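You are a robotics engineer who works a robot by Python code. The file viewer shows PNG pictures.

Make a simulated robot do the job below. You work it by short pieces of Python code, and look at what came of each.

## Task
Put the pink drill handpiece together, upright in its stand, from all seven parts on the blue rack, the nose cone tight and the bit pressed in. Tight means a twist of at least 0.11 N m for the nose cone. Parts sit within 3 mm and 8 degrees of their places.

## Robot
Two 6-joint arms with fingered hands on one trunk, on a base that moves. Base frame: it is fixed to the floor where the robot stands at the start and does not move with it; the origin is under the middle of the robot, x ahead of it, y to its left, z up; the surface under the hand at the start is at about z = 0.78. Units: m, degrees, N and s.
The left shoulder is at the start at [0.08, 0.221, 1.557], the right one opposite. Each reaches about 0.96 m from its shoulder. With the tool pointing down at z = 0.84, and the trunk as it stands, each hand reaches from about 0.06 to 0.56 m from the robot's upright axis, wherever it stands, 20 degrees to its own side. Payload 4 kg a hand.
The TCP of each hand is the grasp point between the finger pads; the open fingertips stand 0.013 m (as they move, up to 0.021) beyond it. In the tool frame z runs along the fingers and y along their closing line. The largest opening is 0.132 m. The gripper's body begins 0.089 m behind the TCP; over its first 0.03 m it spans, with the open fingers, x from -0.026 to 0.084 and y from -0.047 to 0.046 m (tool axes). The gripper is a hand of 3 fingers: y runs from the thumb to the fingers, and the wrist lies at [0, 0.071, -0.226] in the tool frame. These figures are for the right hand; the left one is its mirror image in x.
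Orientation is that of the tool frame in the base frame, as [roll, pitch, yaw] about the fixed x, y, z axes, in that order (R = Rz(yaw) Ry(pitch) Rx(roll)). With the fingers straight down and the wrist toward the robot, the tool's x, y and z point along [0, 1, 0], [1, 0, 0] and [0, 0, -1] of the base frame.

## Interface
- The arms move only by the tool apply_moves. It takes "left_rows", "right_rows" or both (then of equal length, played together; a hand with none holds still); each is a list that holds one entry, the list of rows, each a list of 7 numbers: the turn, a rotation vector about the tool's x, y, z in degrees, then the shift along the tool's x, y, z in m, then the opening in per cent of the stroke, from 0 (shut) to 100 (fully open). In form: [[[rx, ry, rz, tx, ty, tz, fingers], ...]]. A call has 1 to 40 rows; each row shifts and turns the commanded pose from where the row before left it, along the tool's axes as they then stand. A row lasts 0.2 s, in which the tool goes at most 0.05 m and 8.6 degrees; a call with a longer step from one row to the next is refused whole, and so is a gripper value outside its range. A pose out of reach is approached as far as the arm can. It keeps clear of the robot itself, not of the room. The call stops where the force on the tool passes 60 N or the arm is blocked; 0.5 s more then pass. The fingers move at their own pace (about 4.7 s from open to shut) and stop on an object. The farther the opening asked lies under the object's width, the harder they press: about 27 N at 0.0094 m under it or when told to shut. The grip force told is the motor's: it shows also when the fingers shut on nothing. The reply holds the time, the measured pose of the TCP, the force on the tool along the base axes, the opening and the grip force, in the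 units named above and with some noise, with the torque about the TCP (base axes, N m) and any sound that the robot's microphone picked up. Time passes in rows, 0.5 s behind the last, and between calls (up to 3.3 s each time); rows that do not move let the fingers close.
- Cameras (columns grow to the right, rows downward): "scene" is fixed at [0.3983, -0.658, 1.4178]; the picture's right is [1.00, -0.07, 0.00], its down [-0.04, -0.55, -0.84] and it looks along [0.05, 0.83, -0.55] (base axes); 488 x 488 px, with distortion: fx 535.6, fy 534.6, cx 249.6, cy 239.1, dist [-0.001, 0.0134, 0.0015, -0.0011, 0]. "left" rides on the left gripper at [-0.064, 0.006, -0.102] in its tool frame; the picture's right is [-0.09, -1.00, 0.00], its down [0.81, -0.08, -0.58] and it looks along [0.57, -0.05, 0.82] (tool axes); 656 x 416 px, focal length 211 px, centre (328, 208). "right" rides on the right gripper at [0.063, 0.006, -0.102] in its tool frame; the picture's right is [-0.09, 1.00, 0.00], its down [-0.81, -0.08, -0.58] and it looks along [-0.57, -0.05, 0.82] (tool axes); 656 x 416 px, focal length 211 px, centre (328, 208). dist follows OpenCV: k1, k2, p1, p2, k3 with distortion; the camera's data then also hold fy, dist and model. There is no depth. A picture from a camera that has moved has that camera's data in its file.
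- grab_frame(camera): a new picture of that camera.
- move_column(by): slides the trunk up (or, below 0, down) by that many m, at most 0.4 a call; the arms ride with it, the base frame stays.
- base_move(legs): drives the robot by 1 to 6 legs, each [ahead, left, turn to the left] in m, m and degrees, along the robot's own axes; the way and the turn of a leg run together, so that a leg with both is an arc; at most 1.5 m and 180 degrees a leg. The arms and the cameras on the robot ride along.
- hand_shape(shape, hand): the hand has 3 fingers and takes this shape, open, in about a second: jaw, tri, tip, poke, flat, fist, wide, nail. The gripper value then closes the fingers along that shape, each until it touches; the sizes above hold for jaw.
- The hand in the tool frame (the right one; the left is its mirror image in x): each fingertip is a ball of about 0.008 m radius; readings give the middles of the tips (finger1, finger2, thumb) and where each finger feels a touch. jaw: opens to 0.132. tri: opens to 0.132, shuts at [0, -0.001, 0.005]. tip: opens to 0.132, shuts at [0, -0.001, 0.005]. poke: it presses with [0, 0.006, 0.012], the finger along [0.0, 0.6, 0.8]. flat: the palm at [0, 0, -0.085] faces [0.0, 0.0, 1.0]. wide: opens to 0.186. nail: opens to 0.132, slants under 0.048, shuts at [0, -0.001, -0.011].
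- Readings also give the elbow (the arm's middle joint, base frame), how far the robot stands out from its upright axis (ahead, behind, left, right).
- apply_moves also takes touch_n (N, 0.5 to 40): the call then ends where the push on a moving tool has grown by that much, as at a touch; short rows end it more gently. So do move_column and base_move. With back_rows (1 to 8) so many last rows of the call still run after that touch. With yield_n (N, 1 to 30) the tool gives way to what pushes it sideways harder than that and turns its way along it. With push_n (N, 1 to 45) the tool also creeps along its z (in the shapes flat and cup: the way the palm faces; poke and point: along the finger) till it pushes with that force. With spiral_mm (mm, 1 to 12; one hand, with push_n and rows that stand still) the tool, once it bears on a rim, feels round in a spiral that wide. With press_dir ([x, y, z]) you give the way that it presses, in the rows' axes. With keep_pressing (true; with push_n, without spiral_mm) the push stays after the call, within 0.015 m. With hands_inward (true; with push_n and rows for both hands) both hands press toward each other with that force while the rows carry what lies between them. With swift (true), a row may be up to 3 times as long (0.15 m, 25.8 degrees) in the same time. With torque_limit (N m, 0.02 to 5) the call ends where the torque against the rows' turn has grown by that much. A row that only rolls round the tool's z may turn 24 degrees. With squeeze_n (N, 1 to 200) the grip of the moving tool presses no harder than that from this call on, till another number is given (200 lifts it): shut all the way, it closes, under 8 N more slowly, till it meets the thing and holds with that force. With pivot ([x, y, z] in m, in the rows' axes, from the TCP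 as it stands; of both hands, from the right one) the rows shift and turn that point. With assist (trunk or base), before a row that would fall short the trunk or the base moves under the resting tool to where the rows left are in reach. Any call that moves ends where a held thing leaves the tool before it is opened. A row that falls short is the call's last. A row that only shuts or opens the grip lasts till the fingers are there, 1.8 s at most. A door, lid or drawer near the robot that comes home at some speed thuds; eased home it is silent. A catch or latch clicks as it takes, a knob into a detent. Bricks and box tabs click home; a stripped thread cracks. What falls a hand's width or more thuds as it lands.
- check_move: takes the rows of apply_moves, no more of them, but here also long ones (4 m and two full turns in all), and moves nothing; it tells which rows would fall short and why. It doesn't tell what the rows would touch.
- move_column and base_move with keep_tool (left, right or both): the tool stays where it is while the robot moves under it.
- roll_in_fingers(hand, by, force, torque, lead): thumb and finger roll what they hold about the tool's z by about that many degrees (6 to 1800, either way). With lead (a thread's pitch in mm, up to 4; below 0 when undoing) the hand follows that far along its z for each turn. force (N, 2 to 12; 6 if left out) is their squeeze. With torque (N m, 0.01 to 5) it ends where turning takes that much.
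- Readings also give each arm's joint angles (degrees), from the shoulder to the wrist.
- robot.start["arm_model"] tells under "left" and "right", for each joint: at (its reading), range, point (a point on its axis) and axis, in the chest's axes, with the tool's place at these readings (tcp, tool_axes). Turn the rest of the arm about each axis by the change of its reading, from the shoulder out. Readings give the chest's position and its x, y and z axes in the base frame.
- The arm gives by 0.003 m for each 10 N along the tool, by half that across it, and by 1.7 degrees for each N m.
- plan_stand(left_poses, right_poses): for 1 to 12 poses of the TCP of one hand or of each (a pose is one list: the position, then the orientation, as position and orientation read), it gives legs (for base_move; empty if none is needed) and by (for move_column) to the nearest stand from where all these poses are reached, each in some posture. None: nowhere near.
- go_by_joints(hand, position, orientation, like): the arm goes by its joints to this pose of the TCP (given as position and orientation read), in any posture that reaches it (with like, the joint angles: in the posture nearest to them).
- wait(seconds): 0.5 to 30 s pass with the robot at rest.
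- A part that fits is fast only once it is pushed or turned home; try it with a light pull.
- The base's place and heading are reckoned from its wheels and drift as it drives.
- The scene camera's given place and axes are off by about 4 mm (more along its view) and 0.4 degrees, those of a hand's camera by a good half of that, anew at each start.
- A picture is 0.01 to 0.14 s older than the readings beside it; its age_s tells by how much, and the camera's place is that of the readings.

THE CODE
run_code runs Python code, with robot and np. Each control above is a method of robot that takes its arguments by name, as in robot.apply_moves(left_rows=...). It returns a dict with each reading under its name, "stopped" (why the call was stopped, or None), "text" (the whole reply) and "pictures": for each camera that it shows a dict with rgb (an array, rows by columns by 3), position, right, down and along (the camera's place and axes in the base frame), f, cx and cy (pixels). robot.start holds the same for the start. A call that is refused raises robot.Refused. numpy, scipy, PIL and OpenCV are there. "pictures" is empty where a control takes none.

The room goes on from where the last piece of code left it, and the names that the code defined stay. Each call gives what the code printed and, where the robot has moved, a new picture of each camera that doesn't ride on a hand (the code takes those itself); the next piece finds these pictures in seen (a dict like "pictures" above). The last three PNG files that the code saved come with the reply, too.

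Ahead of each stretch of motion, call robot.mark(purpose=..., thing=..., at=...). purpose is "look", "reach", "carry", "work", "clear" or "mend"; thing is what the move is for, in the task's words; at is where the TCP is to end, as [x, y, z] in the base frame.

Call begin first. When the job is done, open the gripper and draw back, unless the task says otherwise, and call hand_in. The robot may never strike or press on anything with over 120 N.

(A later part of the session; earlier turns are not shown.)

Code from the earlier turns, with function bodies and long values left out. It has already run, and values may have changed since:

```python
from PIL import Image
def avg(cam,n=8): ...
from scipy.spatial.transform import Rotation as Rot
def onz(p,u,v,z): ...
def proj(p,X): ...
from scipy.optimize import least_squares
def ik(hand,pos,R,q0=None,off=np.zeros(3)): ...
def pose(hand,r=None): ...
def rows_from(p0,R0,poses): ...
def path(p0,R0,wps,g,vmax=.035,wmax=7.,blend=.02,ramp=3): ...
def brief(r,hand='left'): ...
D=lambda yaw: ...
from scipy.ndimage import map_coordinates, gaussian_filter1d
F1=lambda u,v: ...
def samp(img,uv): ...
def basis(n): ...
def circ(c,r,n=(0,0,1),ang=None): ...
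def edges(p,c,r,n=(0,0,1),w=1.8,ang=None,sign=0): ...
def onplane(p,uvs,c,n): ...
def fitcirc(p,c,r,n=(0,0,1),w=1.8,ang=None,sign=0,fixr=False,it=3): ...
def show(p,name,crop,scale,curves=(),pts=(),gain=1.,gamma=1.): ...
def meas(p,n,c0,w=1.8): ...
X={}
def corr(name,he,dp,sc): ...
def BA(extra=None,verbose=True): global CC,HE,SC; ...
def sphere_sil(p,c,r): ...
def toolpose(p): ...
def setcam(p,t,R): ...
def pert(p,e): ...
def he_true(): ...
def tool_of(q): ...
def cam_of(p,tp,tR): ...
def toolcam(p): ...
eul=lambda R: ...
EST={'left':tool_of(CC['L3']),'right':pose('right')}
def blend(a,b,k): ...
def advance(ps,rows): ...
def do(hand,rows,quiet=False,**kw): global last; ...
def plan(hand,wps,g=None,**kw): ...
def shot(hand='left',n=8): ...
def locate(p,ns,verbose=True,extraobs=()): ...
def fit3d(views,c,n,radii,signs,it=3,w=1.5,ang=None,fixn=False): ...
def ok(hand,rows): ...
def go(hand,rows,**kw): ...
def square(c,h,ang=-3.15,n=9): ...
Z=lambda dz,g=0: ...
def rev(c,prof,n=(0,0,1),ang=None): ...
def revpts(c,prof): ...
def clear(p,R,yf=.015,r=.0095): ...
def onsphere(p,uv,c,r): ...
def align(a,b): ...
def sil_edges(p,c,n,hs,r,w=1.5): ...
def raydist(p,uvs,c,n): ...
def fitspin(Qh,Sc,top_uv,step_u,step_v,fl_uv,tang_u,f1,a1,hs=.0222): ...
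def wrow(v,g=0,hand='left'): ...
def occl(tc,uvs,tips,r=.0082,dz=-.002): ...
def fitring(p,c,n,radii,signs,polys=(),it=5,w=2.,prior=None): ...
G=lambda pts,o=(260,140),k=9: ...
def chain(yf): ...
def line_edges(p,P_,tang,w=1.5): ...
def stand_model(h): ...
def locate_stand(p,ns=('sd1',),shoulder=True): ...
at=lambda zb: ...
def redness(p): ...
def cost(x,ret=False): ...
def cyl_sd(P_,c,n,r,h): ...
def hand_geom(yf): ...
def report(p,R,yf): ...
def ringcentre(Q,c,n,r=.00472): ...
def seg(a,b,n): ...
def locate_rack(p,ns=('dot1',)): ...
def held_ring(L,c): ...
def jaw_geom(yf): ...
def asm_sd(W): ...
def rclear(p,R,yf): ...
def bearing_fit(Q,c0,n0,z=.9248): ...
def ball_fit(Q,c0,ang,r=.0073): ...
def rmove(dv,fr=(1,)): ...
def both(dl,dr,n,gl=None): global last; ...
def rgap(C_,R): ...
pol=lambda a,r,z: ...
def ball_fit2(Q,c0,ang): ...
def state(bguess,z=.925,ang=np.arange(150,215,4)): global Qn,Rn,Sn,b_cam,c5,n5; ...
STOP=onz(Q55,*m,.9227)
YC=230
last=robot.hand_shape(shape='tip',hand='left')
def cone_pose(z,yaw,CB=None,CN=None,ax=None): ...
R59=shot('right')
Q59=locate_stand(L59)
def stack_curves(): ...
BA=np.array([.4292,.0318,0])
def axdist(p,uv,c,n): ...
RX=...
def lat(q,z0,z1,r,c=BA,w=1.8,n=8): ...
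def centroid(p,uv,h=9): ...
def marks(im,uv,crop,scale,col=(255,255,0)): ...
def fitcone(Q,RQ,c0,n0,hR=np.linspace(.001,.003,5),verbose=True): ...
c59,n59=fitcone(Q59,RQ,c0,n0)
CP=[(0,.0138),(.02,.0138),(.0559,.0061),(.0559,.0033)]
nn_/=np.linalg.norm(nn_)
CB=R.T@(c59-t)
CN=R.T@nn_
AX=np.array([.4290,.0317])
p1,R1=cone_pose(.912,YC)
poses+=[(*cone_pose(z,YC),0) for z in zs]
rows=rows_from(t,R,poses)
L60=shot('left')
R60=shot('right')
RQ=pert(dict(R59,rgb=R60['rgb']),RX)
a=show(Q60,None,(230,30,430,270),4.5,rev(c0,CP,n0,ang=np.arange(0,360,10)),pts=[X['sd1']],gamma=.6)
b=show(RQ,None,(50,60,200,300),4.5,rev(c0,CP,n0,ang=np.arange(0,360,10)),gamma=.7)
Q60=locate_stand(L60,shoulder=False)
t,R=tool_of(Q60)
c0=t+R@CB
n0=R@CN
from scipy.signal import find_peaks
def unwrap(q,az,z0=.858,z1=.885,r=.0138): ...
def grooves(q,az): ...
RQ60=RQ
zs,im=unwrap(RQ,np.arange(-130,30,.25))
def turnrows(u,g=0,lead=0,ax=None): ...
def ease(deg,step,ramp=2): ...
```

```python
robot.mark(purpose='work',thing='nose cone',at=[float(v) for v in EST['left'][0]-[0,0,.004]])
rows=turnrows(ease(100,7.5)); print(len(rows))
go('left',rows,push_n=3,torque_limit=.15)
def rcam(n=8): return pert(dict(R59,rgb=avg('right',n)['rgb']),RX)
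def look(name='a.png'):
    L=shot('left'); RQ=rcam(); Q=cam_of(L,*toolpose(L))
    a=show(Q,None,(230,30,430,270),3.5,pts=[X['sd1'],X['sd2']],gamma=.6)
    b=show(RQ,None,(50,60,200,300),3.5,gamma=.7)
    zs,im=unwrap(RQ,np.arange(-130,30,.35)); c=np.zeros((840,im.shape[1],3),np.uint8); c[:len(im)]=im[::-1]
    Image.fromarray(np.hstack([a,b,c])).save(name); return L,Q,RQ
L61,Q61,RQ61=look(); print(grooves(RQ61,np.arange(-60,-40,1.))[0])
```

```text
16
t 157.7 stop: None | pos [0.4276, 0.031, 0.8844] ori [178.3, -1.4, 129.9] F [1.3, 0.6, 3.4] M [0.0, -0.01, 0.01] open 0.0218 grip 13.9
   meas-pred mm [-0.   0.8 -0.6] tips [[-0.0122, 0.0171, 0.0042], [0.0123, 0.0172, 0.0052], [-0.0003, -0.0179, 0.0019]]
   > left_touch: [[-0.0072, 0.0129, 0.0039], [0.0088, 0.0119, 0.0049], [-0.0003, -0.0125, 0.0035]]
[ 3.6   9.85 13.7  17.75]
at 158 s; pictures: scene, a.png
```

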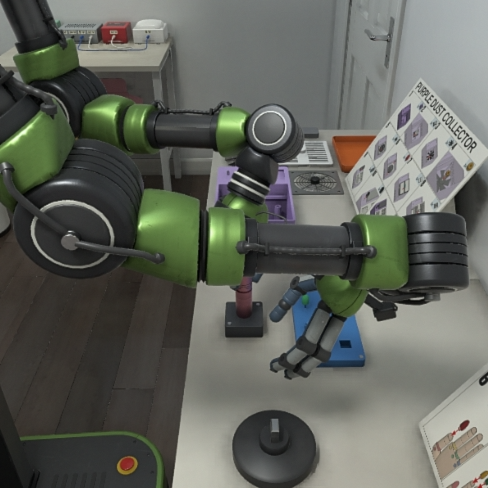

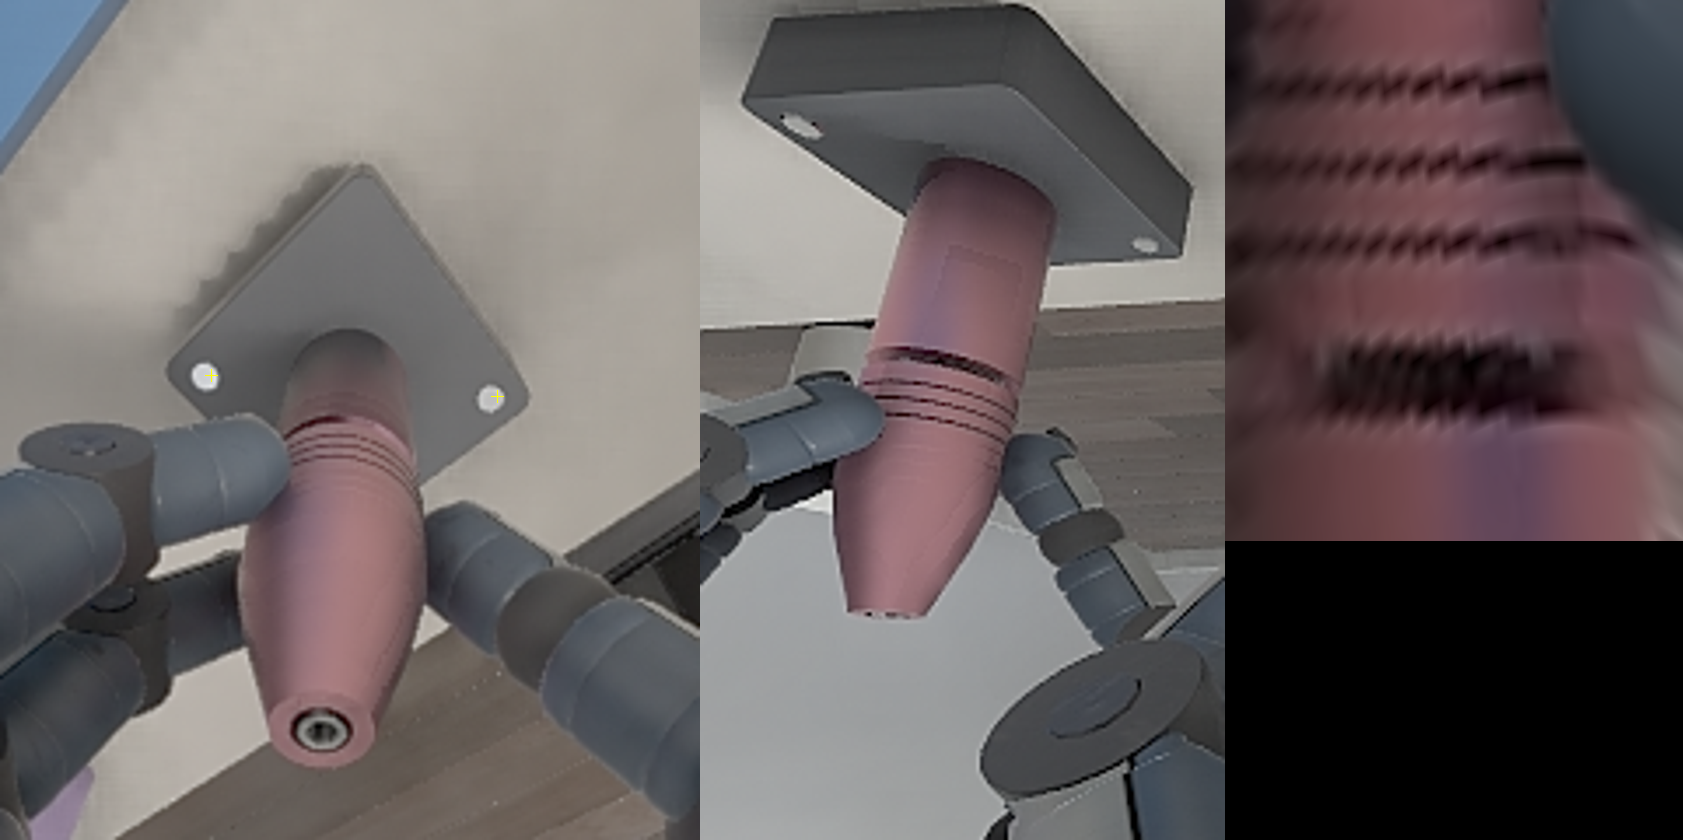

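```python
for q in (RQ60,RQ61):
    print([grooves(q,np.arange(a,a+20,1.))[0] for a in (-120,-100,-85)])
def sink(q,ref=None,az=np.arange(-115,-68,.5)):
    ref=RQ60 if ref is None else ref
    zs,a=unwrap(ref,az,.864,.886); _,b=unwrap(q,az,.864,.886); a=a.mean((1,2)); b=b.mean((1,2))
    hp=lambda v:gaussian_filter1d(v,3)/gaussian_filter1d(v,30)-1
    a,b=hp(a),hp(b); m=(zs>.8715)&(zs<.8825); d=np.arange(-1,5,.01)
    c=np.array([np.dot(a[m],np.interp(zs[m]-x/1000,zs,b)) for x in d]); k,_=find_peaks(c,height=.4*c.max()); return d[k].round(2),(c[k]/np.dot(a[m],a[m])).round(2)
print(sink(RQ61))
print([centroid(q,u)[0] for q in (RQ60,RQ61) for u in ((79.4,96.3),(177.2,130))])
a=show(RQ60,None,(85,140,155,245),9,gamma=.7); b=show(RQ61,None,(85,140,155,245),9,gamma=.7); Image.fromarray(np.hstack([a,b])).save('a.png')
print(last['text'])
```

```text
[array([ 9.85, 13.8 , 17.75]), array([ 1.95, 10.  , 13.9 , 17.9 ]), array([ 2.05, 10.  , 13.95, 17.95])]
[array([ 9.55, 13.5 , 17.45, 20.8 ]), array([ 2.  ,  9.65, 13.6 , 17.55]), array([ 3.75,  9.7 , 13.6 , 17.6 ])]
(array([0.35, 4.2 ]), array([1.19, 0.57]))
[array([79.4481, 96.748 ]), array([177.2545, 130.2781]), array([78.9596, 96.3104]), array([177.3414, 130.1613])]
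clock: 157.7
left_position: [0.4276, 0.031, 0.8844]
left_orientation: [178.3, -1.4, 129.9]
left_force: [1.3, 0.6, 3.4]
left_moment: [0.0, -0.01, 0.01]
left_opening: 0.0218
left_grip_force: 13.9
left_shape: tip
left_fingertips: [[-0.0122, 0.0171, 0.0042], [0.0123, 0.0172, 0.0052], [-0.0003, -0.0179, 0.0019]]
left_touch: [[-0.0072, 0.0129, 0.0039], [0.0088, 0.0119, 0.0049], [-0.0003, -0.0125, 0.0035]]
left_joint angles: [-21.0, 6.8, 0.0, 87.6, 35.1, -112.1, 69.7]
left_elbow: [0.1567, 0.1889, 1.1253]
right_position: [0.4704, -0.1501, 0.9184]
right_orientation: [-180.0, 38.1, -0.2]
right_force: [0.1, -0.6, -0.5]
right_moment: [0.0, 0.0, 0.0]
right_opening: 0.0789
right_grip_force: 0.1
right_shape: jaw
right_fingertips: [[0.0121, 0.0472, 0.0051], [-0.0117, 0.0469, 0.0054], [0.0002, -0.0491, 0.0043]]
right_joint angles: [0.0, 24.1, 0.0, 60.8, 45.1, -114.5, 112.6]
right_elbow: [0.2668, -0.2222, 1.1675]
left joints allow a turn about the tool's z of: [0.0, -100.0]
trunk travel left (down, up): [-0.744, 0.096]
robot x, y, heading: [-0.0008, 0.0032, -0.4]
stands out: [0.663, 0.29, 0.313, 0.293]
chest position: [0.0049, 0.0001, 1.4918]
chest axes: [[1.0, 0.0, -0.0024], [0.0, 1.0, 0.0002], [0.0024, -0.0002, 1.0]]
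at 158 s; pictures: a.png
```

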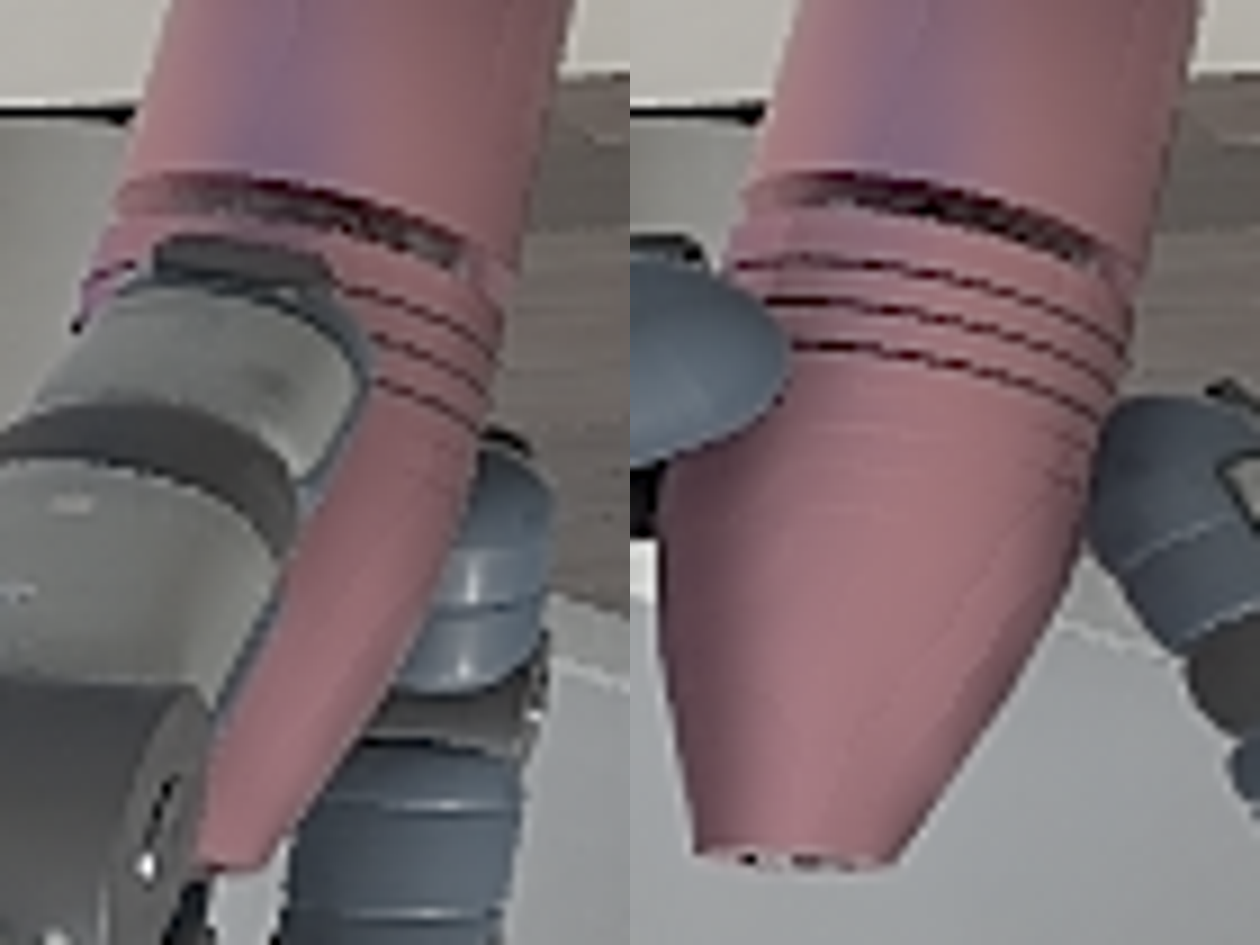

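```python
def grip_pose(yaw,tilt,zb,off=np.array([0,.0018,.002])):
    R=D(yaw)@Rot.from_rotvec(np.radians([-tilt,0,0])).as_matrix(); return np.array([AX[0],AX[1],zb])-R@off,R
for up,tilt in ((0,10),(0,14),(0,17),(0,20),(.094,1.7),(.094,4),(.08,4)):
    q=np.array([-25.6,-7,0,103,11,-60,163]); o=[]
    for yaw in range(240,-130,-5):
        q,e=ik('left',*grip_pose(yaw,tilt,.881),q,np.array([0,0,up])); o.append((yaw,q[3],q[4],q[5],q[6],e))
    o=np.array(o); bad=o[o[:,5]>.1,0]; print(up,tilt,'pitch min',o[:,3].min().round(1),'elbow min',o[:,1].min().round(),'j7',o[[1,2,-6,-5,-4],4].round(),o[[1,2,-6,-5,-4],0],'bad',bad)
for yaw in (170,190,210,230,-110,-90,-70):
    print(yaw,ik('left',(.5375,.0506,.82),D(yaw),np.array([-14,13,0,68,20 if yaw>0 else -10,-46,143 if yaw>0 else -140]),np.array([0,0,.094])))
```

```text
0 10 pitch min -115.0 elbow min 90.0 j7 [ 172.  167. -159. -164. -170.] [ 235.  230. -100. -105. -110.] bad [ 240.  235.  110.  105.  100.   95.   90.   85.   80.   75.   70.   65.   60.   55.   50.   45.   40.   35.   30.   25.   20.   15. -115. -120. -125.]
0 14 pitch min -115.0 elbow min 92.0 j7 [ 172.  167. -160. -165. -171.] [ 235.  230. -100. -105. -110.] bad [ 240.  235.  100.   95.   90.   85.   80.   75.   70.   65.   60.   55.   50.   45.   40.   35.   30.   25.   20. -115. -120. -125.]
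0 17 pitch min -115.0 elbow min 94.0 j7 [ 172.  168. -161. -166. -171.] [ 235.  230. -100. -105. -110.] bad [ 240.  235.   95.   90.   85.   80.   75.   70.   65.   60.   55.   50.   45.   40.   35.   30. -115. -120. -125.]
0 20 pitch min -115.0 elbow min 91.0 j7 [ 172.  169. -162. -167. -172.] [ 235.  230. -100. -105. -110.] bad [ 240.  235.   80.   75.   70.   65.   60.   55.   50.   45. -115. -120. -125.]
0.094 1.7 pitch min -113.2 elbow min 59.0 j7 [ 168.  160. -149. -157. -165.] [ 235.  230. -100. -105. -110.] bad [ 240. -115. -120. -125.]
0.094 4 pitch min -112.1 elbow min 62.0 j7 [ 169.  161. -151. -158. -166.] [ 235.  230. -100. -105. -110.] bad [ 240. -115. -120. -125.]
0.08 4 pitch min -114.9 elbow min 66.0 j7 [ 170.  162. -152. -159. -167.] [ 235.  230. -100. -105. -110.] bad [ 240. -115. -120. -125.]
170 (array([-12.1756,  35.7335,   0.    ,  12.1236,  49.4395, -57.482 ,  60.8697]), np.float64(2.0970186014785246))
190 (array([-12.7474,  24.0521,   0.    ,  33.7897,  48.9413, -51.886 ,  83.3727]), np.float64(5.087133518289453e-13))
210 (array([-14.4914,  18.4128,   0.    ,  42.9346,  45.1296, -40.3748, 104.6362]), np.float64(5.013608246910636e-13))
230 (array([-17.2021,  15.2447,   0.    ,  47.7205,  31.0958, -28.9133, 134.3345]), np.float64(4.661416064880842e-13))
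-110 (array([ -21.5833,   14.2267,    0.    ,   49.0745,   -7.0795,  -23.4022, -172.    ]), np.float64(5.758391873446404))
-90 (array([ -23.7596,   15.3303,    0.    ,   47.6022,  -31.8513,  -29.3061, -132.8923]), np.float64(4.273857420334929e-12))
-70 (array([ -26.4366,   18.586 ,    0.    ,   42.6802,  -45.3098,  -40.8575, -103.7228]), np.float64(6.100715747952655e-13))
at 158 s; pictures: none, as the robot has not moved
```

```python
for up in (.05,.08,.09,.094): print(up,ik('right',*pose('right'),None,np.array([0,0,up])))
def cloud(hand,p,R,yf):
    P=[];r_=[]
    for k,(pts,r) in jaw_geom(yf).items():
        pts=pts*([-1,1,1] if hand=='left' else [1,1,1]); P.append(p+pts@R.T); r_+= [r+(.015 if k=='wrist' else 0)]*len(pts)
    return np.vstack(P),np.array(r_)
for dz in (0,.094):
    pr,Rr_=pose('right'); B,rb=cloud('right',pr+[0,0,dz],Rr_,.047); o=[]
    for yaw in range(235,-115,-15):
        A,ra=cloud('left',*grip_pose(yaw,1.7,.881),.028); d=np.linalg.norm(A[:,None]-B[None],axis=2)-ra[:,None]-rb[None]; o.append(int(d.min()*1000))
    print(dz,o)
```

```text
0.05 (array([   0.0799,   28.7665,    0.    ,   44.2272,   42.0393, -105.9856,  104.0739]), np.float64(3.214949586095765e-13))
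0.08 (array([  0.0796,  33.8834,   0.    ,  29.6028,  40.6544, -98.84  ,  97.6473]), np.float64(2.8256514812256414e-12))
0.09 (array([  0.0794,  37.9537,   0.    ,  19.8262,  40.2218, -94.4951,  93.9221]), np.float64(4.592622339491703e-13))
0.094 (array([  0.0774,  41.382 ,   0.    ,  12.1429,  40.0786, -91.0812,  91.11  ]), np.float64(0.6436128836333606))
0 [87, 78, 72, 71, 75, 70, 56, 54, 57, 53, 60, 75, 80, 76, 77, 79, 79, 82, 89, 99, 109, 109, 103, 97]
0.094 [84, 80, 77, 77, 79, 72, 56, 45, 45, 47, 44, 51, 39, 32, 31, 35, 45, 55, 61, 67, 74, 80, 86, 90]
at 158 s; pictures: none, as the robot has not moved
```

```python
Q61=locate_stand(L61,ns=('sd1','sd2'),shoulder=False); EST['left']=tool_of(Q61); t,R=EST['left']
print('axis by grip',t+R@CB)
AX=np.array([.4291,.0317])
def backrows(y0,y1,zb,g=33,step=13):
    p,R=EST['left']; u=ease(y1-y0,step); pn,Rn_=grip_pose(y0,1.7,zb); dp=p-pn; dr=Rot.from_matrix(Rn_.T@R).as_rotvec(); out=[]
    for a in u:
        k=max(0,1-a/min(60,y1-y0)); pp,RR=grip_pose(y0+a,1.7,zb); out.append((pp+k*dp,RR@Rot.from_rotvec(k*dr).as_matrix(),g))
    return [Z(0,g)]+rows_from(p,R,out)
robot.mark(purpose='work',thing='nose cone',at=[float(v) for v in grip_pose(232,1.7,.8822)[0]])
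rows=backrows(130,232,.8822); print(len(rows)); go('left',rows,swift=True)
last=robot.move_column(by=.093,keep_tool='left'); brief(last); print(last['text'])
EST['left']=pose('left'); EST['right']=pose('right')
L62=shot('left'); R62=shot('right')
show(L62,'a.png',(0,0,656,416),1.6,gamma=.7); show(pert(R62,RX),'b.png',(0,0,400,260),3,stack_curves()[:2],pts=[X['sd1'],X['sd2'],STOP],gamma=.7);
```

```text
stand locate [ 0.49 -0.4  -0.06  0.02  0.05 -0.05 31.69] 24 0 tool [0.4279 0.0307 0.8843] [178.31  -1.38 130.01]
axis by grip [0.4291 0.0323 0.8663]
11
t 161.6 stop: None | pos [0.4301, 0.0315, 0.8829] ori [178.2, 0.2, -128.0] F [0.2, 0.1, -0.6] M [0.02, -0.01, 0.0] open 0.0434 grip 0.1
   meas-pred mm [-0.5  0.9 -1.2] tips [[-0.0121, 0.0289, 0.005], [0.0126, 0.0293, 0.0053], [-0.0001, -0.0313, 0.004]]
t 163.6 stop: None | pos [0.4318, 0.0296, 0.882] ori [178.2, 0.2, -128.0] F [-0.1, -0.3, 0.6] M [-0.02, 0.0, -0.01] open 0.0434 grip 0.0
clock: 163.6
left_position: [0.4318, 0.0296, 0.882]
left_orientation: [178.2, 0.2, -128.0]
left_force: [-0.1, -0.3, 0.6]
left_moment: [-0.02, 0.0, -0.01]
left_opening: 0.0434
left_grip_force: 0.0
left_shape: tip
left_fingertips: [[-0.0121, 0.0289, 0.005], [0.0126, 0.0293, 0.0053], [-0.0001, -0.0313, 0.004]]
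left_joint angles: [-27.0, -5.2, 0.0, 85.1, 9.9, -42.5, 163.9]
left_elbow: [0.083, 0.2199, 1.208]
right_position: [0.47, -0.1501, 1.0104]
right_orientation: [-180.0, 38.1, -0.2]
right_force: [-0.2, 0.4, -0.1]
right_moment: [-0.03, 0.0, 0.01]
right_opening: 0.0789
right_grip_force: 0.1
right_shape: jaw
right_fingertips: [[0.0121, 0.0472, 0.0051], [-0.0117, 0.0469, 0.0054], [0.0002, -0.0491, 0.0043]]
right_joint angles: [0.0, 24.3, 0.0, 60.6, 45.0, -114.4, 112.5]
right_elbow: [0.2696, -0.2238, 1.2589]
trunk travel left (down, up): [-0.837, 0.003]
robot x, y, heading: [-0.0008, 0.0032, -0.4]
stands out: [0.663, 0.29, 0.317, 0.293]
chest position: [0.0032, -0.0002, 1.5843]
chest axes: [[1.0, 0.0, -0.0022], [0.0, 1.0, 0.0002], [0.0022, -0.0002, 1.0]]
at 164 s; pictures: scene, a.png, b.png
```

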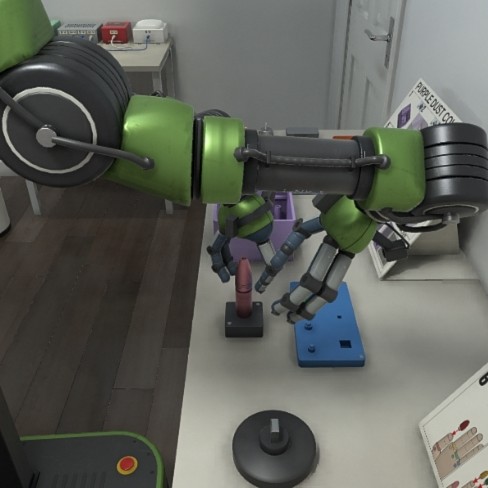

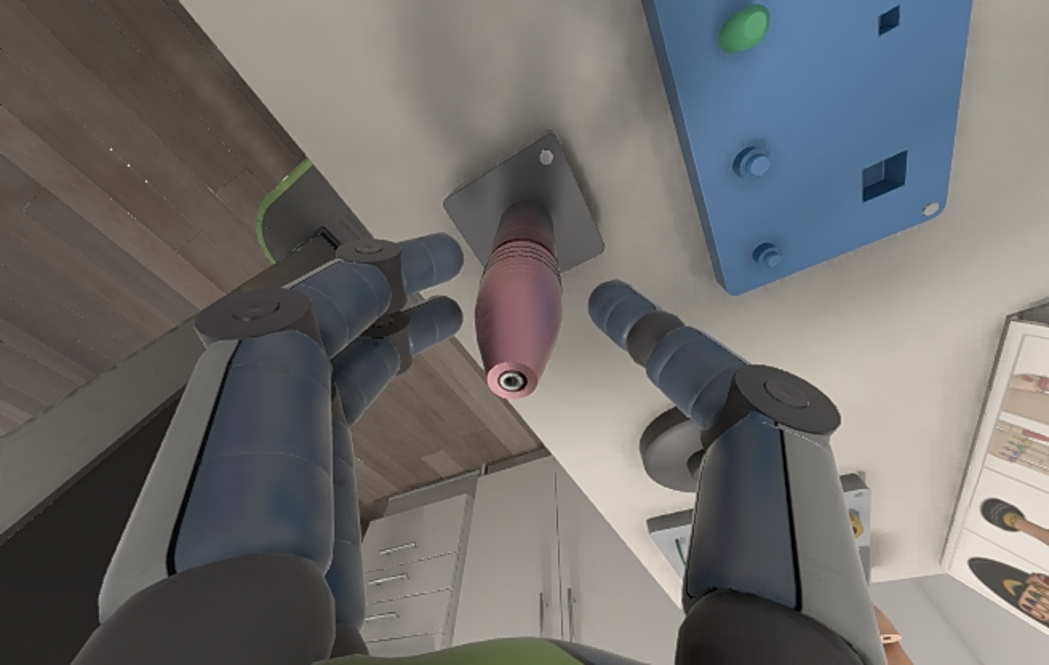

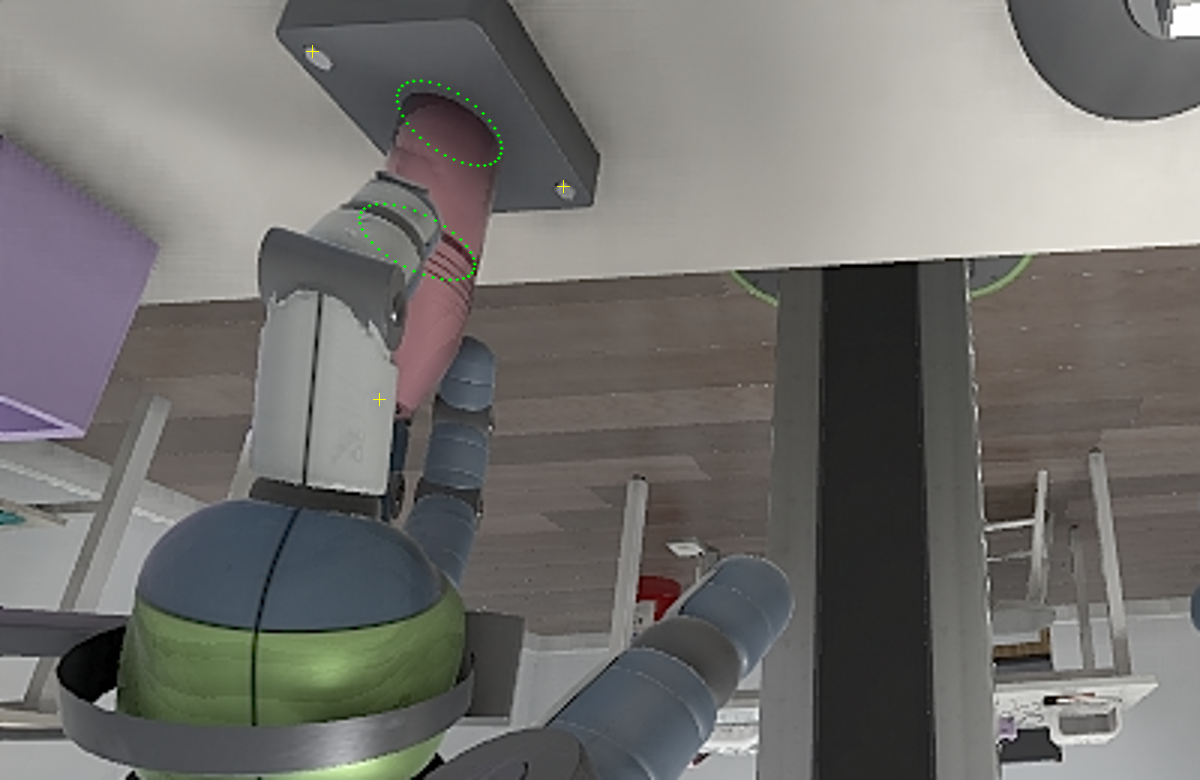

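```python
Q62=locate_stand(L62,shoulder=False); EST['left']=tool_of(Q62)
print('top',onz(Q62,*meas(Q62,'stop',STOP)[0],.9227))
pg,Rg=grip_pose(232,1.7,.8822); print('move',(pg-EST['left'][0])*1000)
p,R=EST['left']; poses=[(pg,Rg,25),(pg,Rg,0)]+[(*grip_pose(232-a,1.7,.8822),0) for a in ease(180,8)]
rows=rows_from(p,R,poses); rows[1]=Z(0,0); print(len(rows))
robot.mark(purpose='work',thing='nose cone',at=[float(v) for v in poses[-1][0]])
go('left',rows,push_n=3,torque_limit=.15)
L63=shot('left'); R63=shot('right'); S63=pert(avg('scene',8),SC)
a=show(L63,None,(230,30,430,270),3.5,gamma=.6); b=show(R63,None,(80,0,210,168),5,gamma=.7); c=show(S63,None,(210,240,280,345),8,gamma=.7)
Image.fromarray(np.hstack([a,b,c])).save('a.png')
```

```text
stand locate [-0.38  0.36 -0.14 -0.05  0.02 -0.05 31.84] 32 0 tool [0.4305 0.0297 0.8831] [ 178.21    0.12 -127.97]
top [0.4286 0.0308 0.9227]
move [0.0227 0.8646 1.0732]
27
t 171.3 stop: None | pos [0.4284, 0.0337, 0.8803] ori [178.6, 0.0, 52.3] F [3.6, -1.3, 3.6] M [-0.01, -0.06, 0.04] open 0.0189 grip 14.2
   meas-pred mm [ 0.8  0.9 -3.8] tips [[-0.0121, 0.017, 0.0051], [0.0119, 0.0171, 0.006], [0.0004, -0.0167, 0.0025]]
   > left_touch: [[-0.008, 0.013, 0.005], [0.0096, 0.0131, 0.005], [-0.0003, -0.0105, 0.0036]]
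at 171 s; pictures: scene, a.png
```

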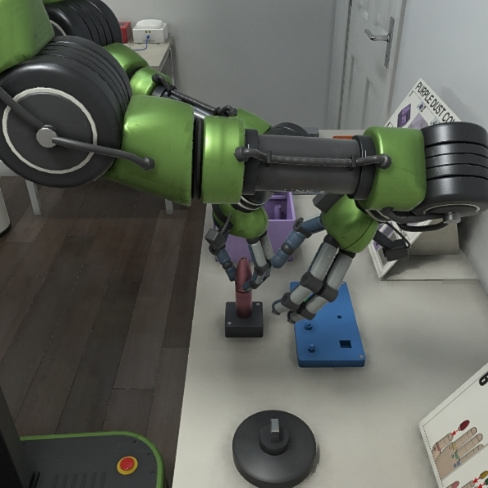

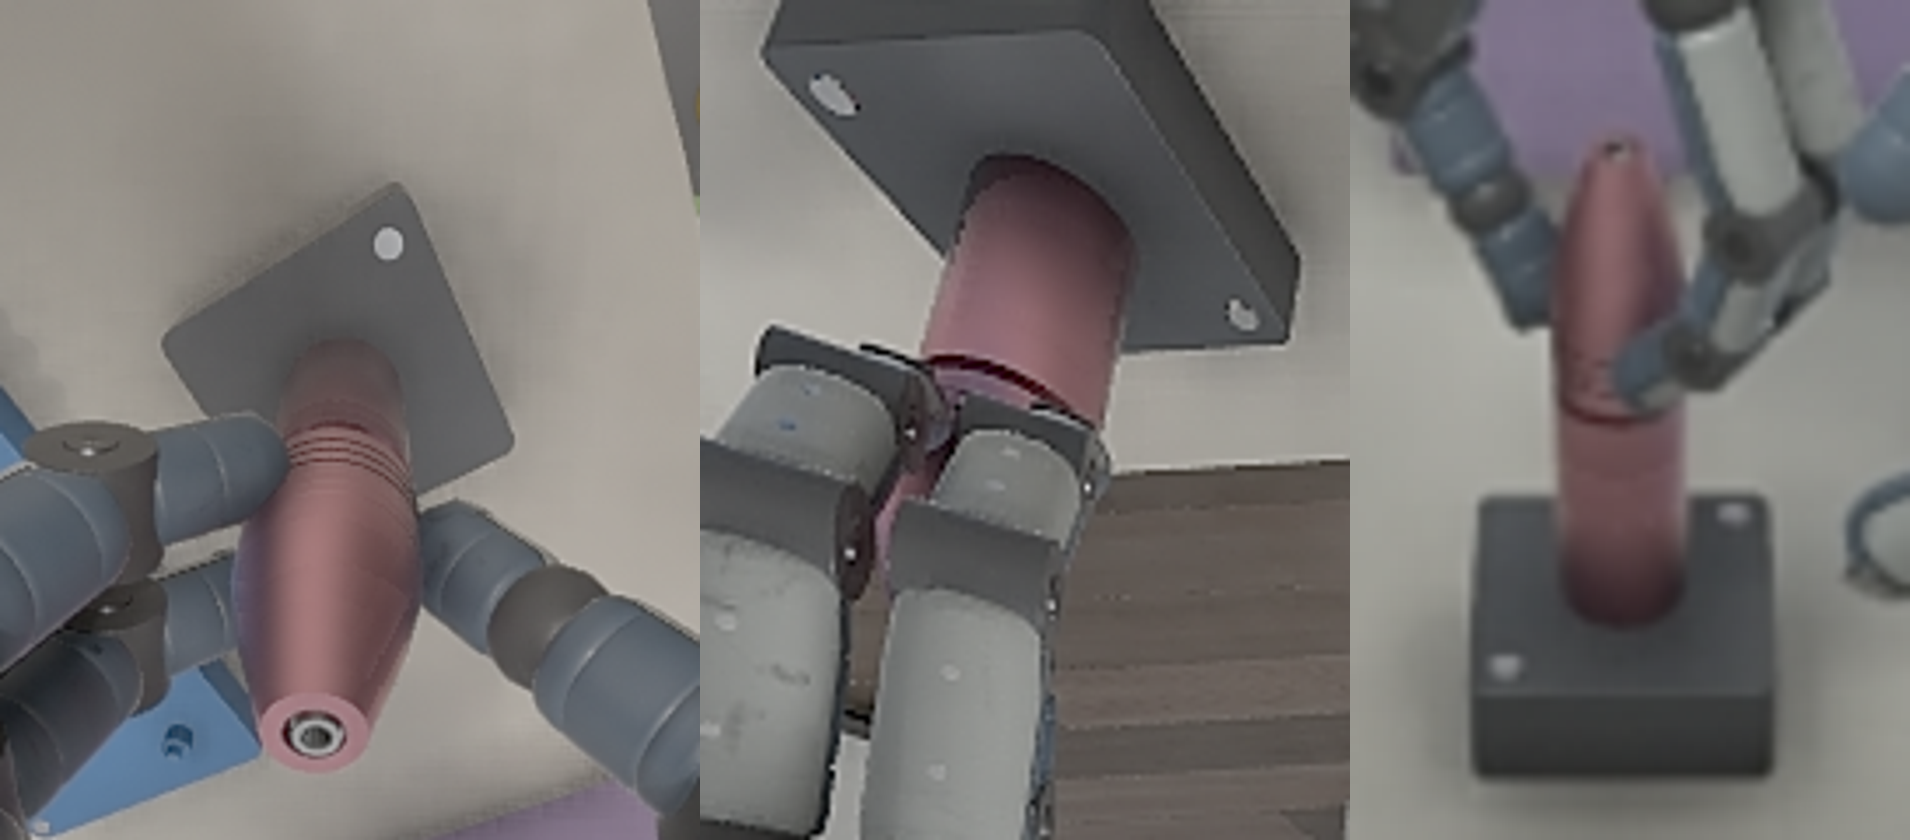

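```python
Q63=locate_stand(L63,ns=('sd2',),shoulder=False)
def camaz(Q): d=Q['position']-BA; return np.degrees(np.arctan2(d[1],d[0]))
def protr(Q):
    c,r,e=fitcirc(Q,[.429,.0317,.9222],.0061,w=2.5); c2,r2,e2=fitcirc(Q,[c[0],c[1],.9227],.0016,w=2.,sign=1)
    u1,u2=proj(Q,c),proj(Q,c2); dz=proj(Q,c+[0,0,.001])-u1
    return c.round(4),round(r*1000,2),round(r2*1000,2),'protrudes',((u2-u1)@dz/(dz@dz)).round(2)
for Q in (Q60,Q61,Q62,Q63): print(grooves(Q,camaz(Q)+np.arange(-25,25,1.))[0],protr(Q))
def rloc(Rp,x0=None):
    q=pert(Rp,RX if x0 is None else x0); uv=np.array([centroid(Rp,proj(q,X[n])+[1,1])[0] for n in('sd1','sd2')])
    s=least_squares(lambda x:np.r_[((proj(pert(Rp,x),np.array([X['sd1'],X['sd2']]))-uv)/.15).ravel(),(x-np.array([-1.1,1.5,3.5,0,0,-.1]))/np.r_[2,2,2,.2,.2,.2]],RX); return pert(Rp,s.x)
RQ62,RQ63=rloc(R62),rloc(R63)
Image.fromarray(np.hstack([unwrap(q,np.arange(-130,30,.25))[1][::-1] for q in (RQ62,RQ63)]).astype(np.uint8)).save('a.png')
Image.fromarray(np.hstack([show(Q,None,(298,216,346,264),9) for Q in (Q60,Q61,Q62,Q63)])).save('b.png')
```

```text
stand locate [-0.07  0.28  0.03 -0.03  0.04 -0.32 31.62] 41 0 tool [0.4277 0.0339 0.881 ] [178.48  -0.1   52.51]
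[ 1.35  8.4  12.3  16.4 ] (array([0.4288, 0.0309, 0.9222]), np.float64(6.21), np.float64(1.73), 'protrudes', np.float64(-0.09))
[ 8.45 12.45 16.45] (array([0.4285, 0.0324, 0.9222]), np.float64(6.16), np.float64(1.75), 'protrudes', np.float64(0.3))
[ 1.75  8.95 12.9  16.9 ] (array([0.4286, 0.0304, 0.9222]), np.float64(6.21), np.float64(1.77), 'protrudes', np.float64(0.18))
[ 2.2   8.65 12.75 16.7 ] (array([0.4291, 0.0319, 0.9222]), np.float64(6.0), np.float64(1.73), 'protrudes', np.float64(0.51))
at 171 s; pictures: a.png, b.png
```

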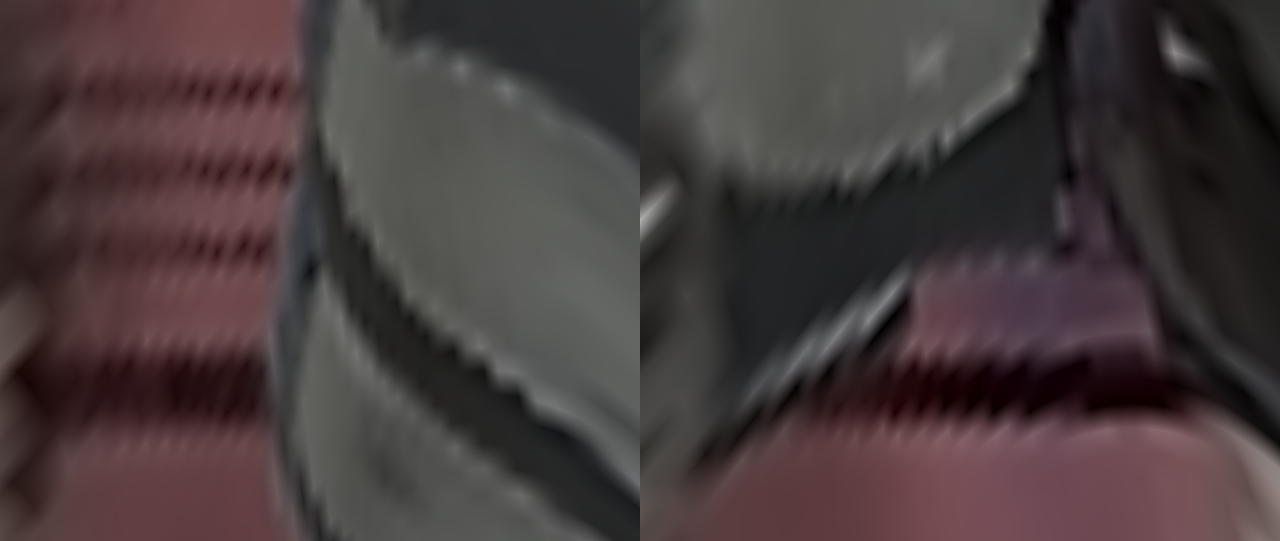

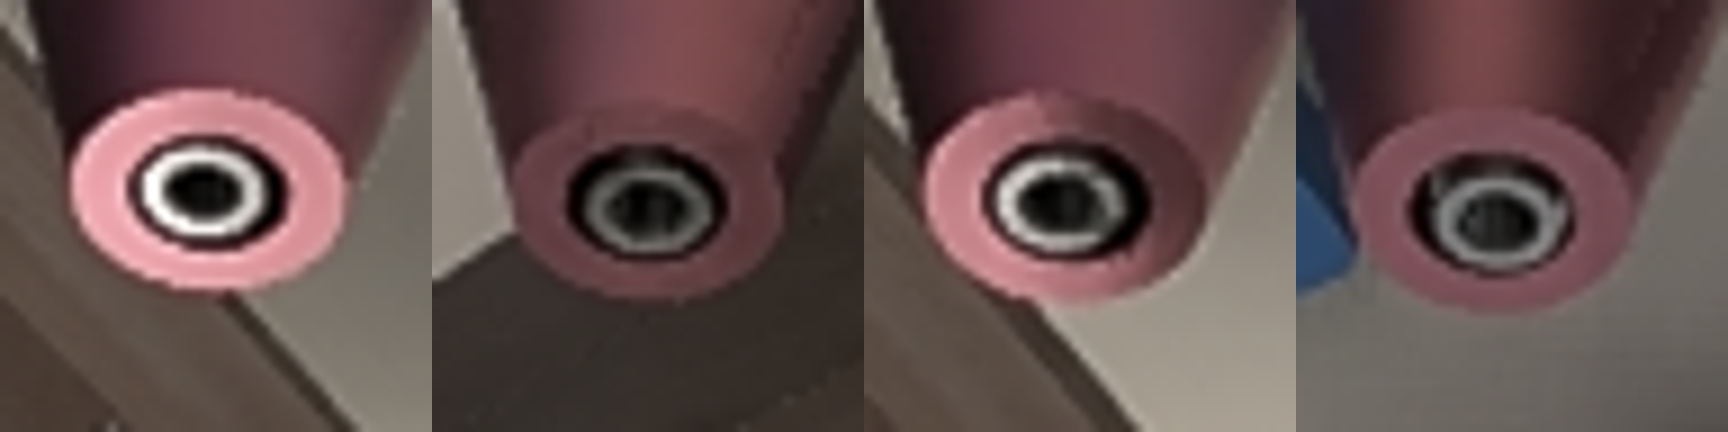

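```python
EST['left']=tool_of(Q63); p,R=EST['left']; zb=(p+R@np.array([0,.0018,.002])); print('grip axis',zb)
ax=np.r_[zb[:2],0]
u=ease(161,8); poses=[]
for a in u:
    Rz=Rot.from_rotvec([0,0,-np.radians(a)]).as_matrix(); poses.append((ax+Rz@(p-ax)+np.array([.0003,-.0004,0])*min(1,a/40),Rz@R,0))
rows=rows_from(p,R,poses); go('left',rows,push_n=3,torque_limit=.15)
def look(name='a.png'):
    L=shot('left'); Rp=shot('right'); S=pert(avg('scene',8),SC)
    a=show(L,None,(230,30,430,270),3.5,gamma=.6); b=show(Rp,None,(80,0,210,168),5,gamma=.7); c=show(S,None,(210,240,280,345),8,gamma=.7)
    Image.fromarray(np.hstack([a,b,c])).save(name); return L,Rp,S
L64,R64,S64=look()
Q64=locate_stand(L64,ns=('sd1',),shoulder=False); print(grooves(Q64,camaz(Q64)+np.arange(-25,25,1.))[0],protr(Q64))
```

```text
grip axis [0.4292 0.0328 0.8791]
t 176.4 stop: None | pos [0.4302, 0.0322, 0.8805] ori [178.7, -0.1, -108.9] F [2.8, -3.1, 1.8] M [-0.01, -0.04, 0.02] open 0.0189 grip 14.5
   meas-pred mm [-1.1  0.4 -0.5] tips [[-0.0127, 0.0166, 0.005], [0.0117, 0.0156, 0.0047], [0.0, -0.018, 0.0036]]
   > left_touch: [[-0.0081, 0.0112, 0.0052], [0.008, 0.0105, 0.0045], [0.0009, -0.0118, 0.0036]]
stand locate [ 0.1   0.59  0.2  -0.04  0.    0.03 31.55] 15 0 tool [0.4303 0.0316 0.8811] [ 178.71   -0.17 -108.91]
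[ 0.2  7.  10.8 14.9] (array([0.4294, 0.0325, 0.9222]), np.float64(5.97), np.float64(1.75), 'protrudes', np.float64(1.07))
at 176 s; pictures: scene, a.png
```

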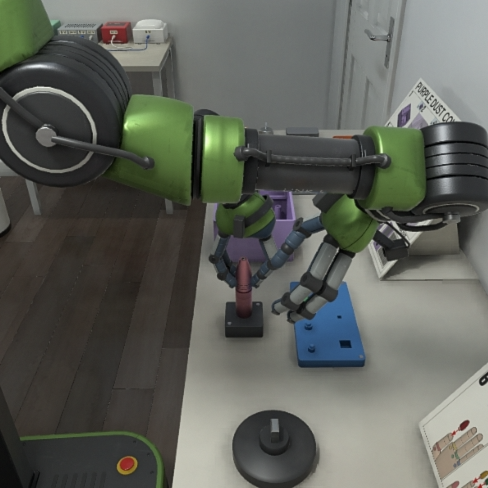

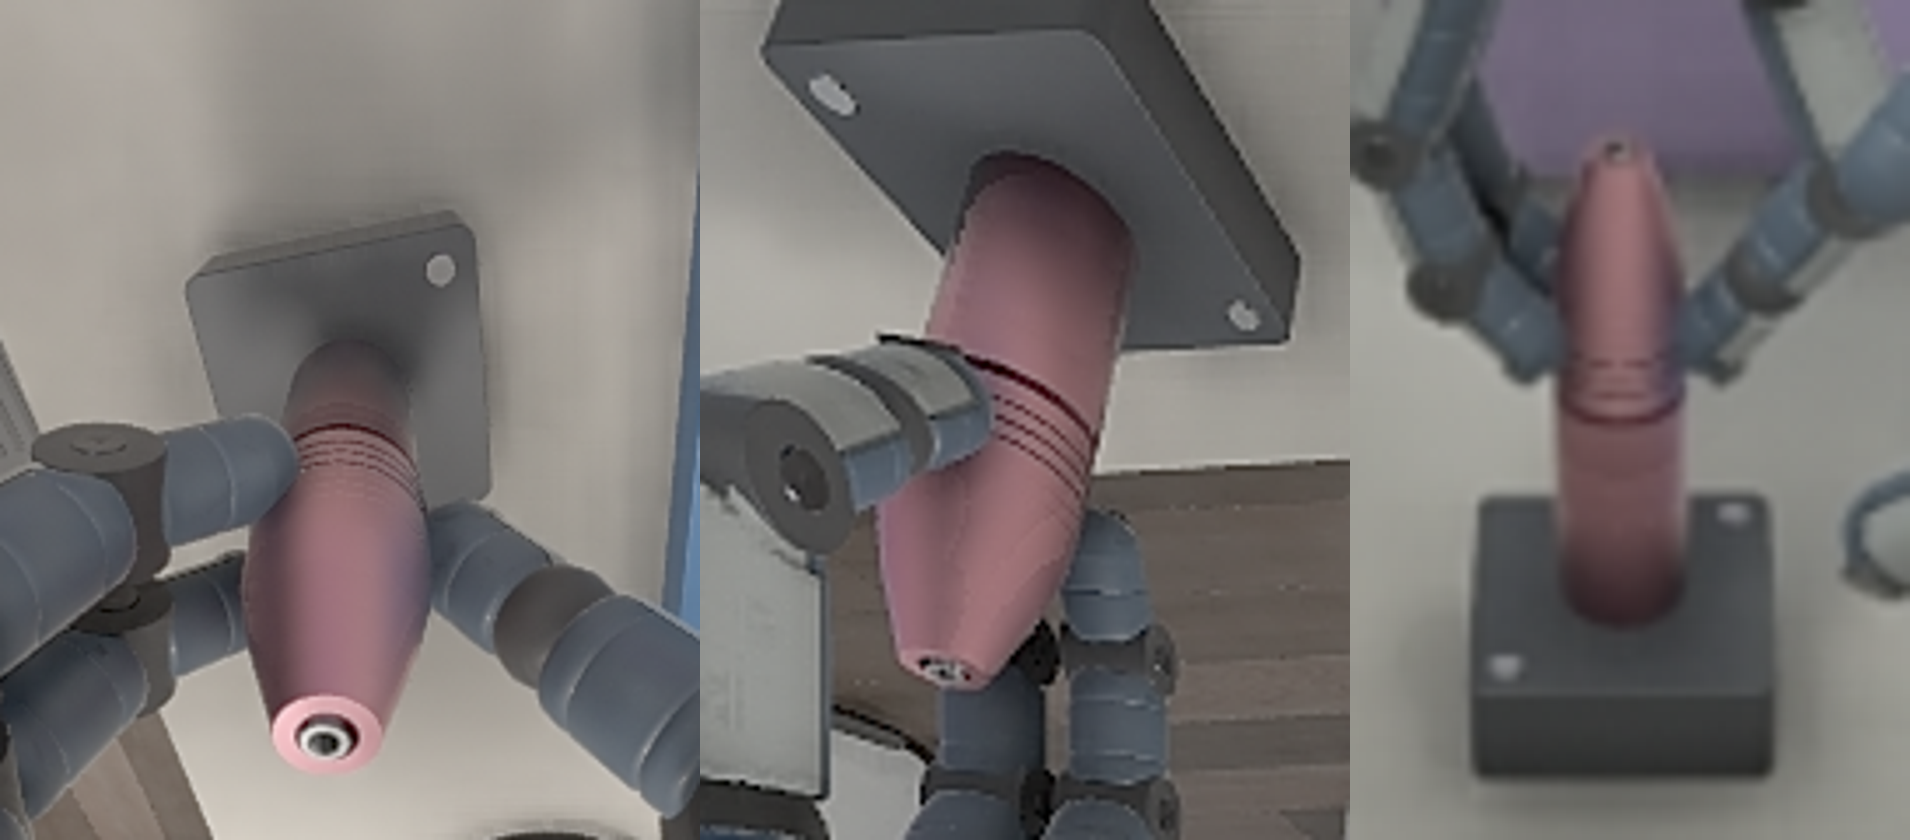

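```python
RQ64=rloc(R64)
def gap(q,az):
    zs,im=unwrap(q,az); g=gaussian_filter1d(im.mean((1,2)),3); d=np.gradient(g); m=(zs>.8615)&(zs<.8655)
    sh=(zs[m][d[m].argmin()]-.8631)*1000; return round(sh,2),grooves(q,az)[0]
for q in (RQ60,RQ61,RQ62,RQ64): print(gap(q,np.arange(-90,-65,.5)))
Image.fromarray(np.hstack([unwrap(q,np.arange(-130,30,.25))[1][::-1] for q in (RQ62,RQ64)]).astype(np.uint8)).save('a.png')
```

```text
(np.float64(1.1), array([ 2.05, 10.05, 14.  , 17.9 ]))
(np.float64(1.05), array([ 2.55,  9.7 , 13.6 , 17.6 ]))
(np.float64(0.7), array([ 2.4,  9.4, 13.4, 17.4]))
(np.float64(0.65), array([ 1.9 ,  8.4 , 12.35, 16.4 ]))
at 176 s; pictures: a.png
```

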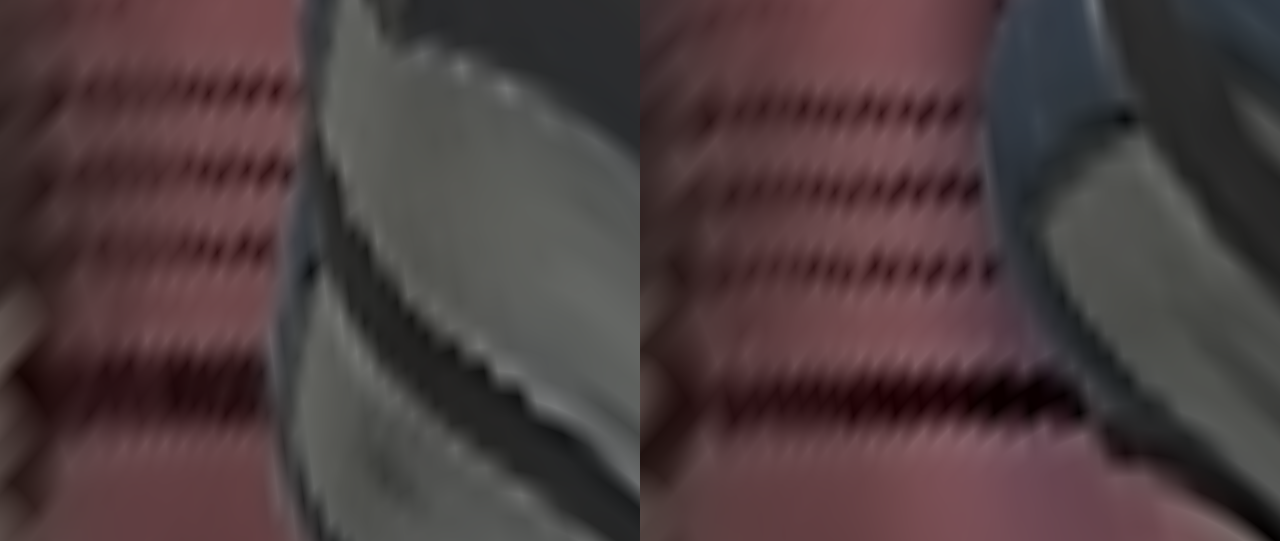

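```python
def unwind(Q,y0,zb,y1=232):
    EST['left']=tool_of(Q); rows=backrows(y0,y1,zb,g=32,step=16)
    for r in rows[-1:]: r[6]=27
    robot.mark(purpose='work',thing='nose cone',at=[float(v) for v in grip_pose(y1,1.7,zb)[0]])
    go('left',rows,swift=True)
    L=shot('left'); Q=locate_stand(L,shoulder=False); EST['left']=tool_of(Q)
    t,R=EST['left']; print('top in tool',R.T@(protr(Q)[0]-t),'err',(grip_pose(y1,1.7,zb)[0]-t)*1000,protr(Q)); return Q
Q65=unwind(Q64,-109,.8812)
RQ65=rloc(shot('right')); print(gap(RQ65,np.arange(-90,-65,.5)))
show(Q65,'a.png',(230,30,430,270),3.5,gamma=.6);
```

```text
t 182.8 stop: None | pos [0.4316, 0.0323, 0.8823] ori [178.4, -0.1, -128.0] F [-0.6, -0.8, 0.7] M [-0.01, 0.03, 0.03] open 0.0361 grip 0.0
   meas-pred mm [ 1.   1.7 -0.8] tips [[-0.0123, 0.0262, 0.0057], [0.0123, 0.0266, 0.0046], [0.0007, -0.0243, 0.0038]]
stand locate [ 0.85  0.24  0.14 -0.01  0.04 -0.04 31.7 ] 25 0 tool [0.431  0.0306 0.8826] [ 178.45   -0.1  -127.92]
top in tool [ 0.0006  0.0027 -0.0395] err [-0.4412 -0.0095  0.5364] (array([0.4294, 0.0312, 0.9222]), np.float64(6.11), np.float64(1.79), 'protrudes', np.float64(1.15))
(np.float64(0.8), array([ 2.25,  8.6 , 12.55, 16.5 ]))
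at 183 s; pictures: scene, a.png
```

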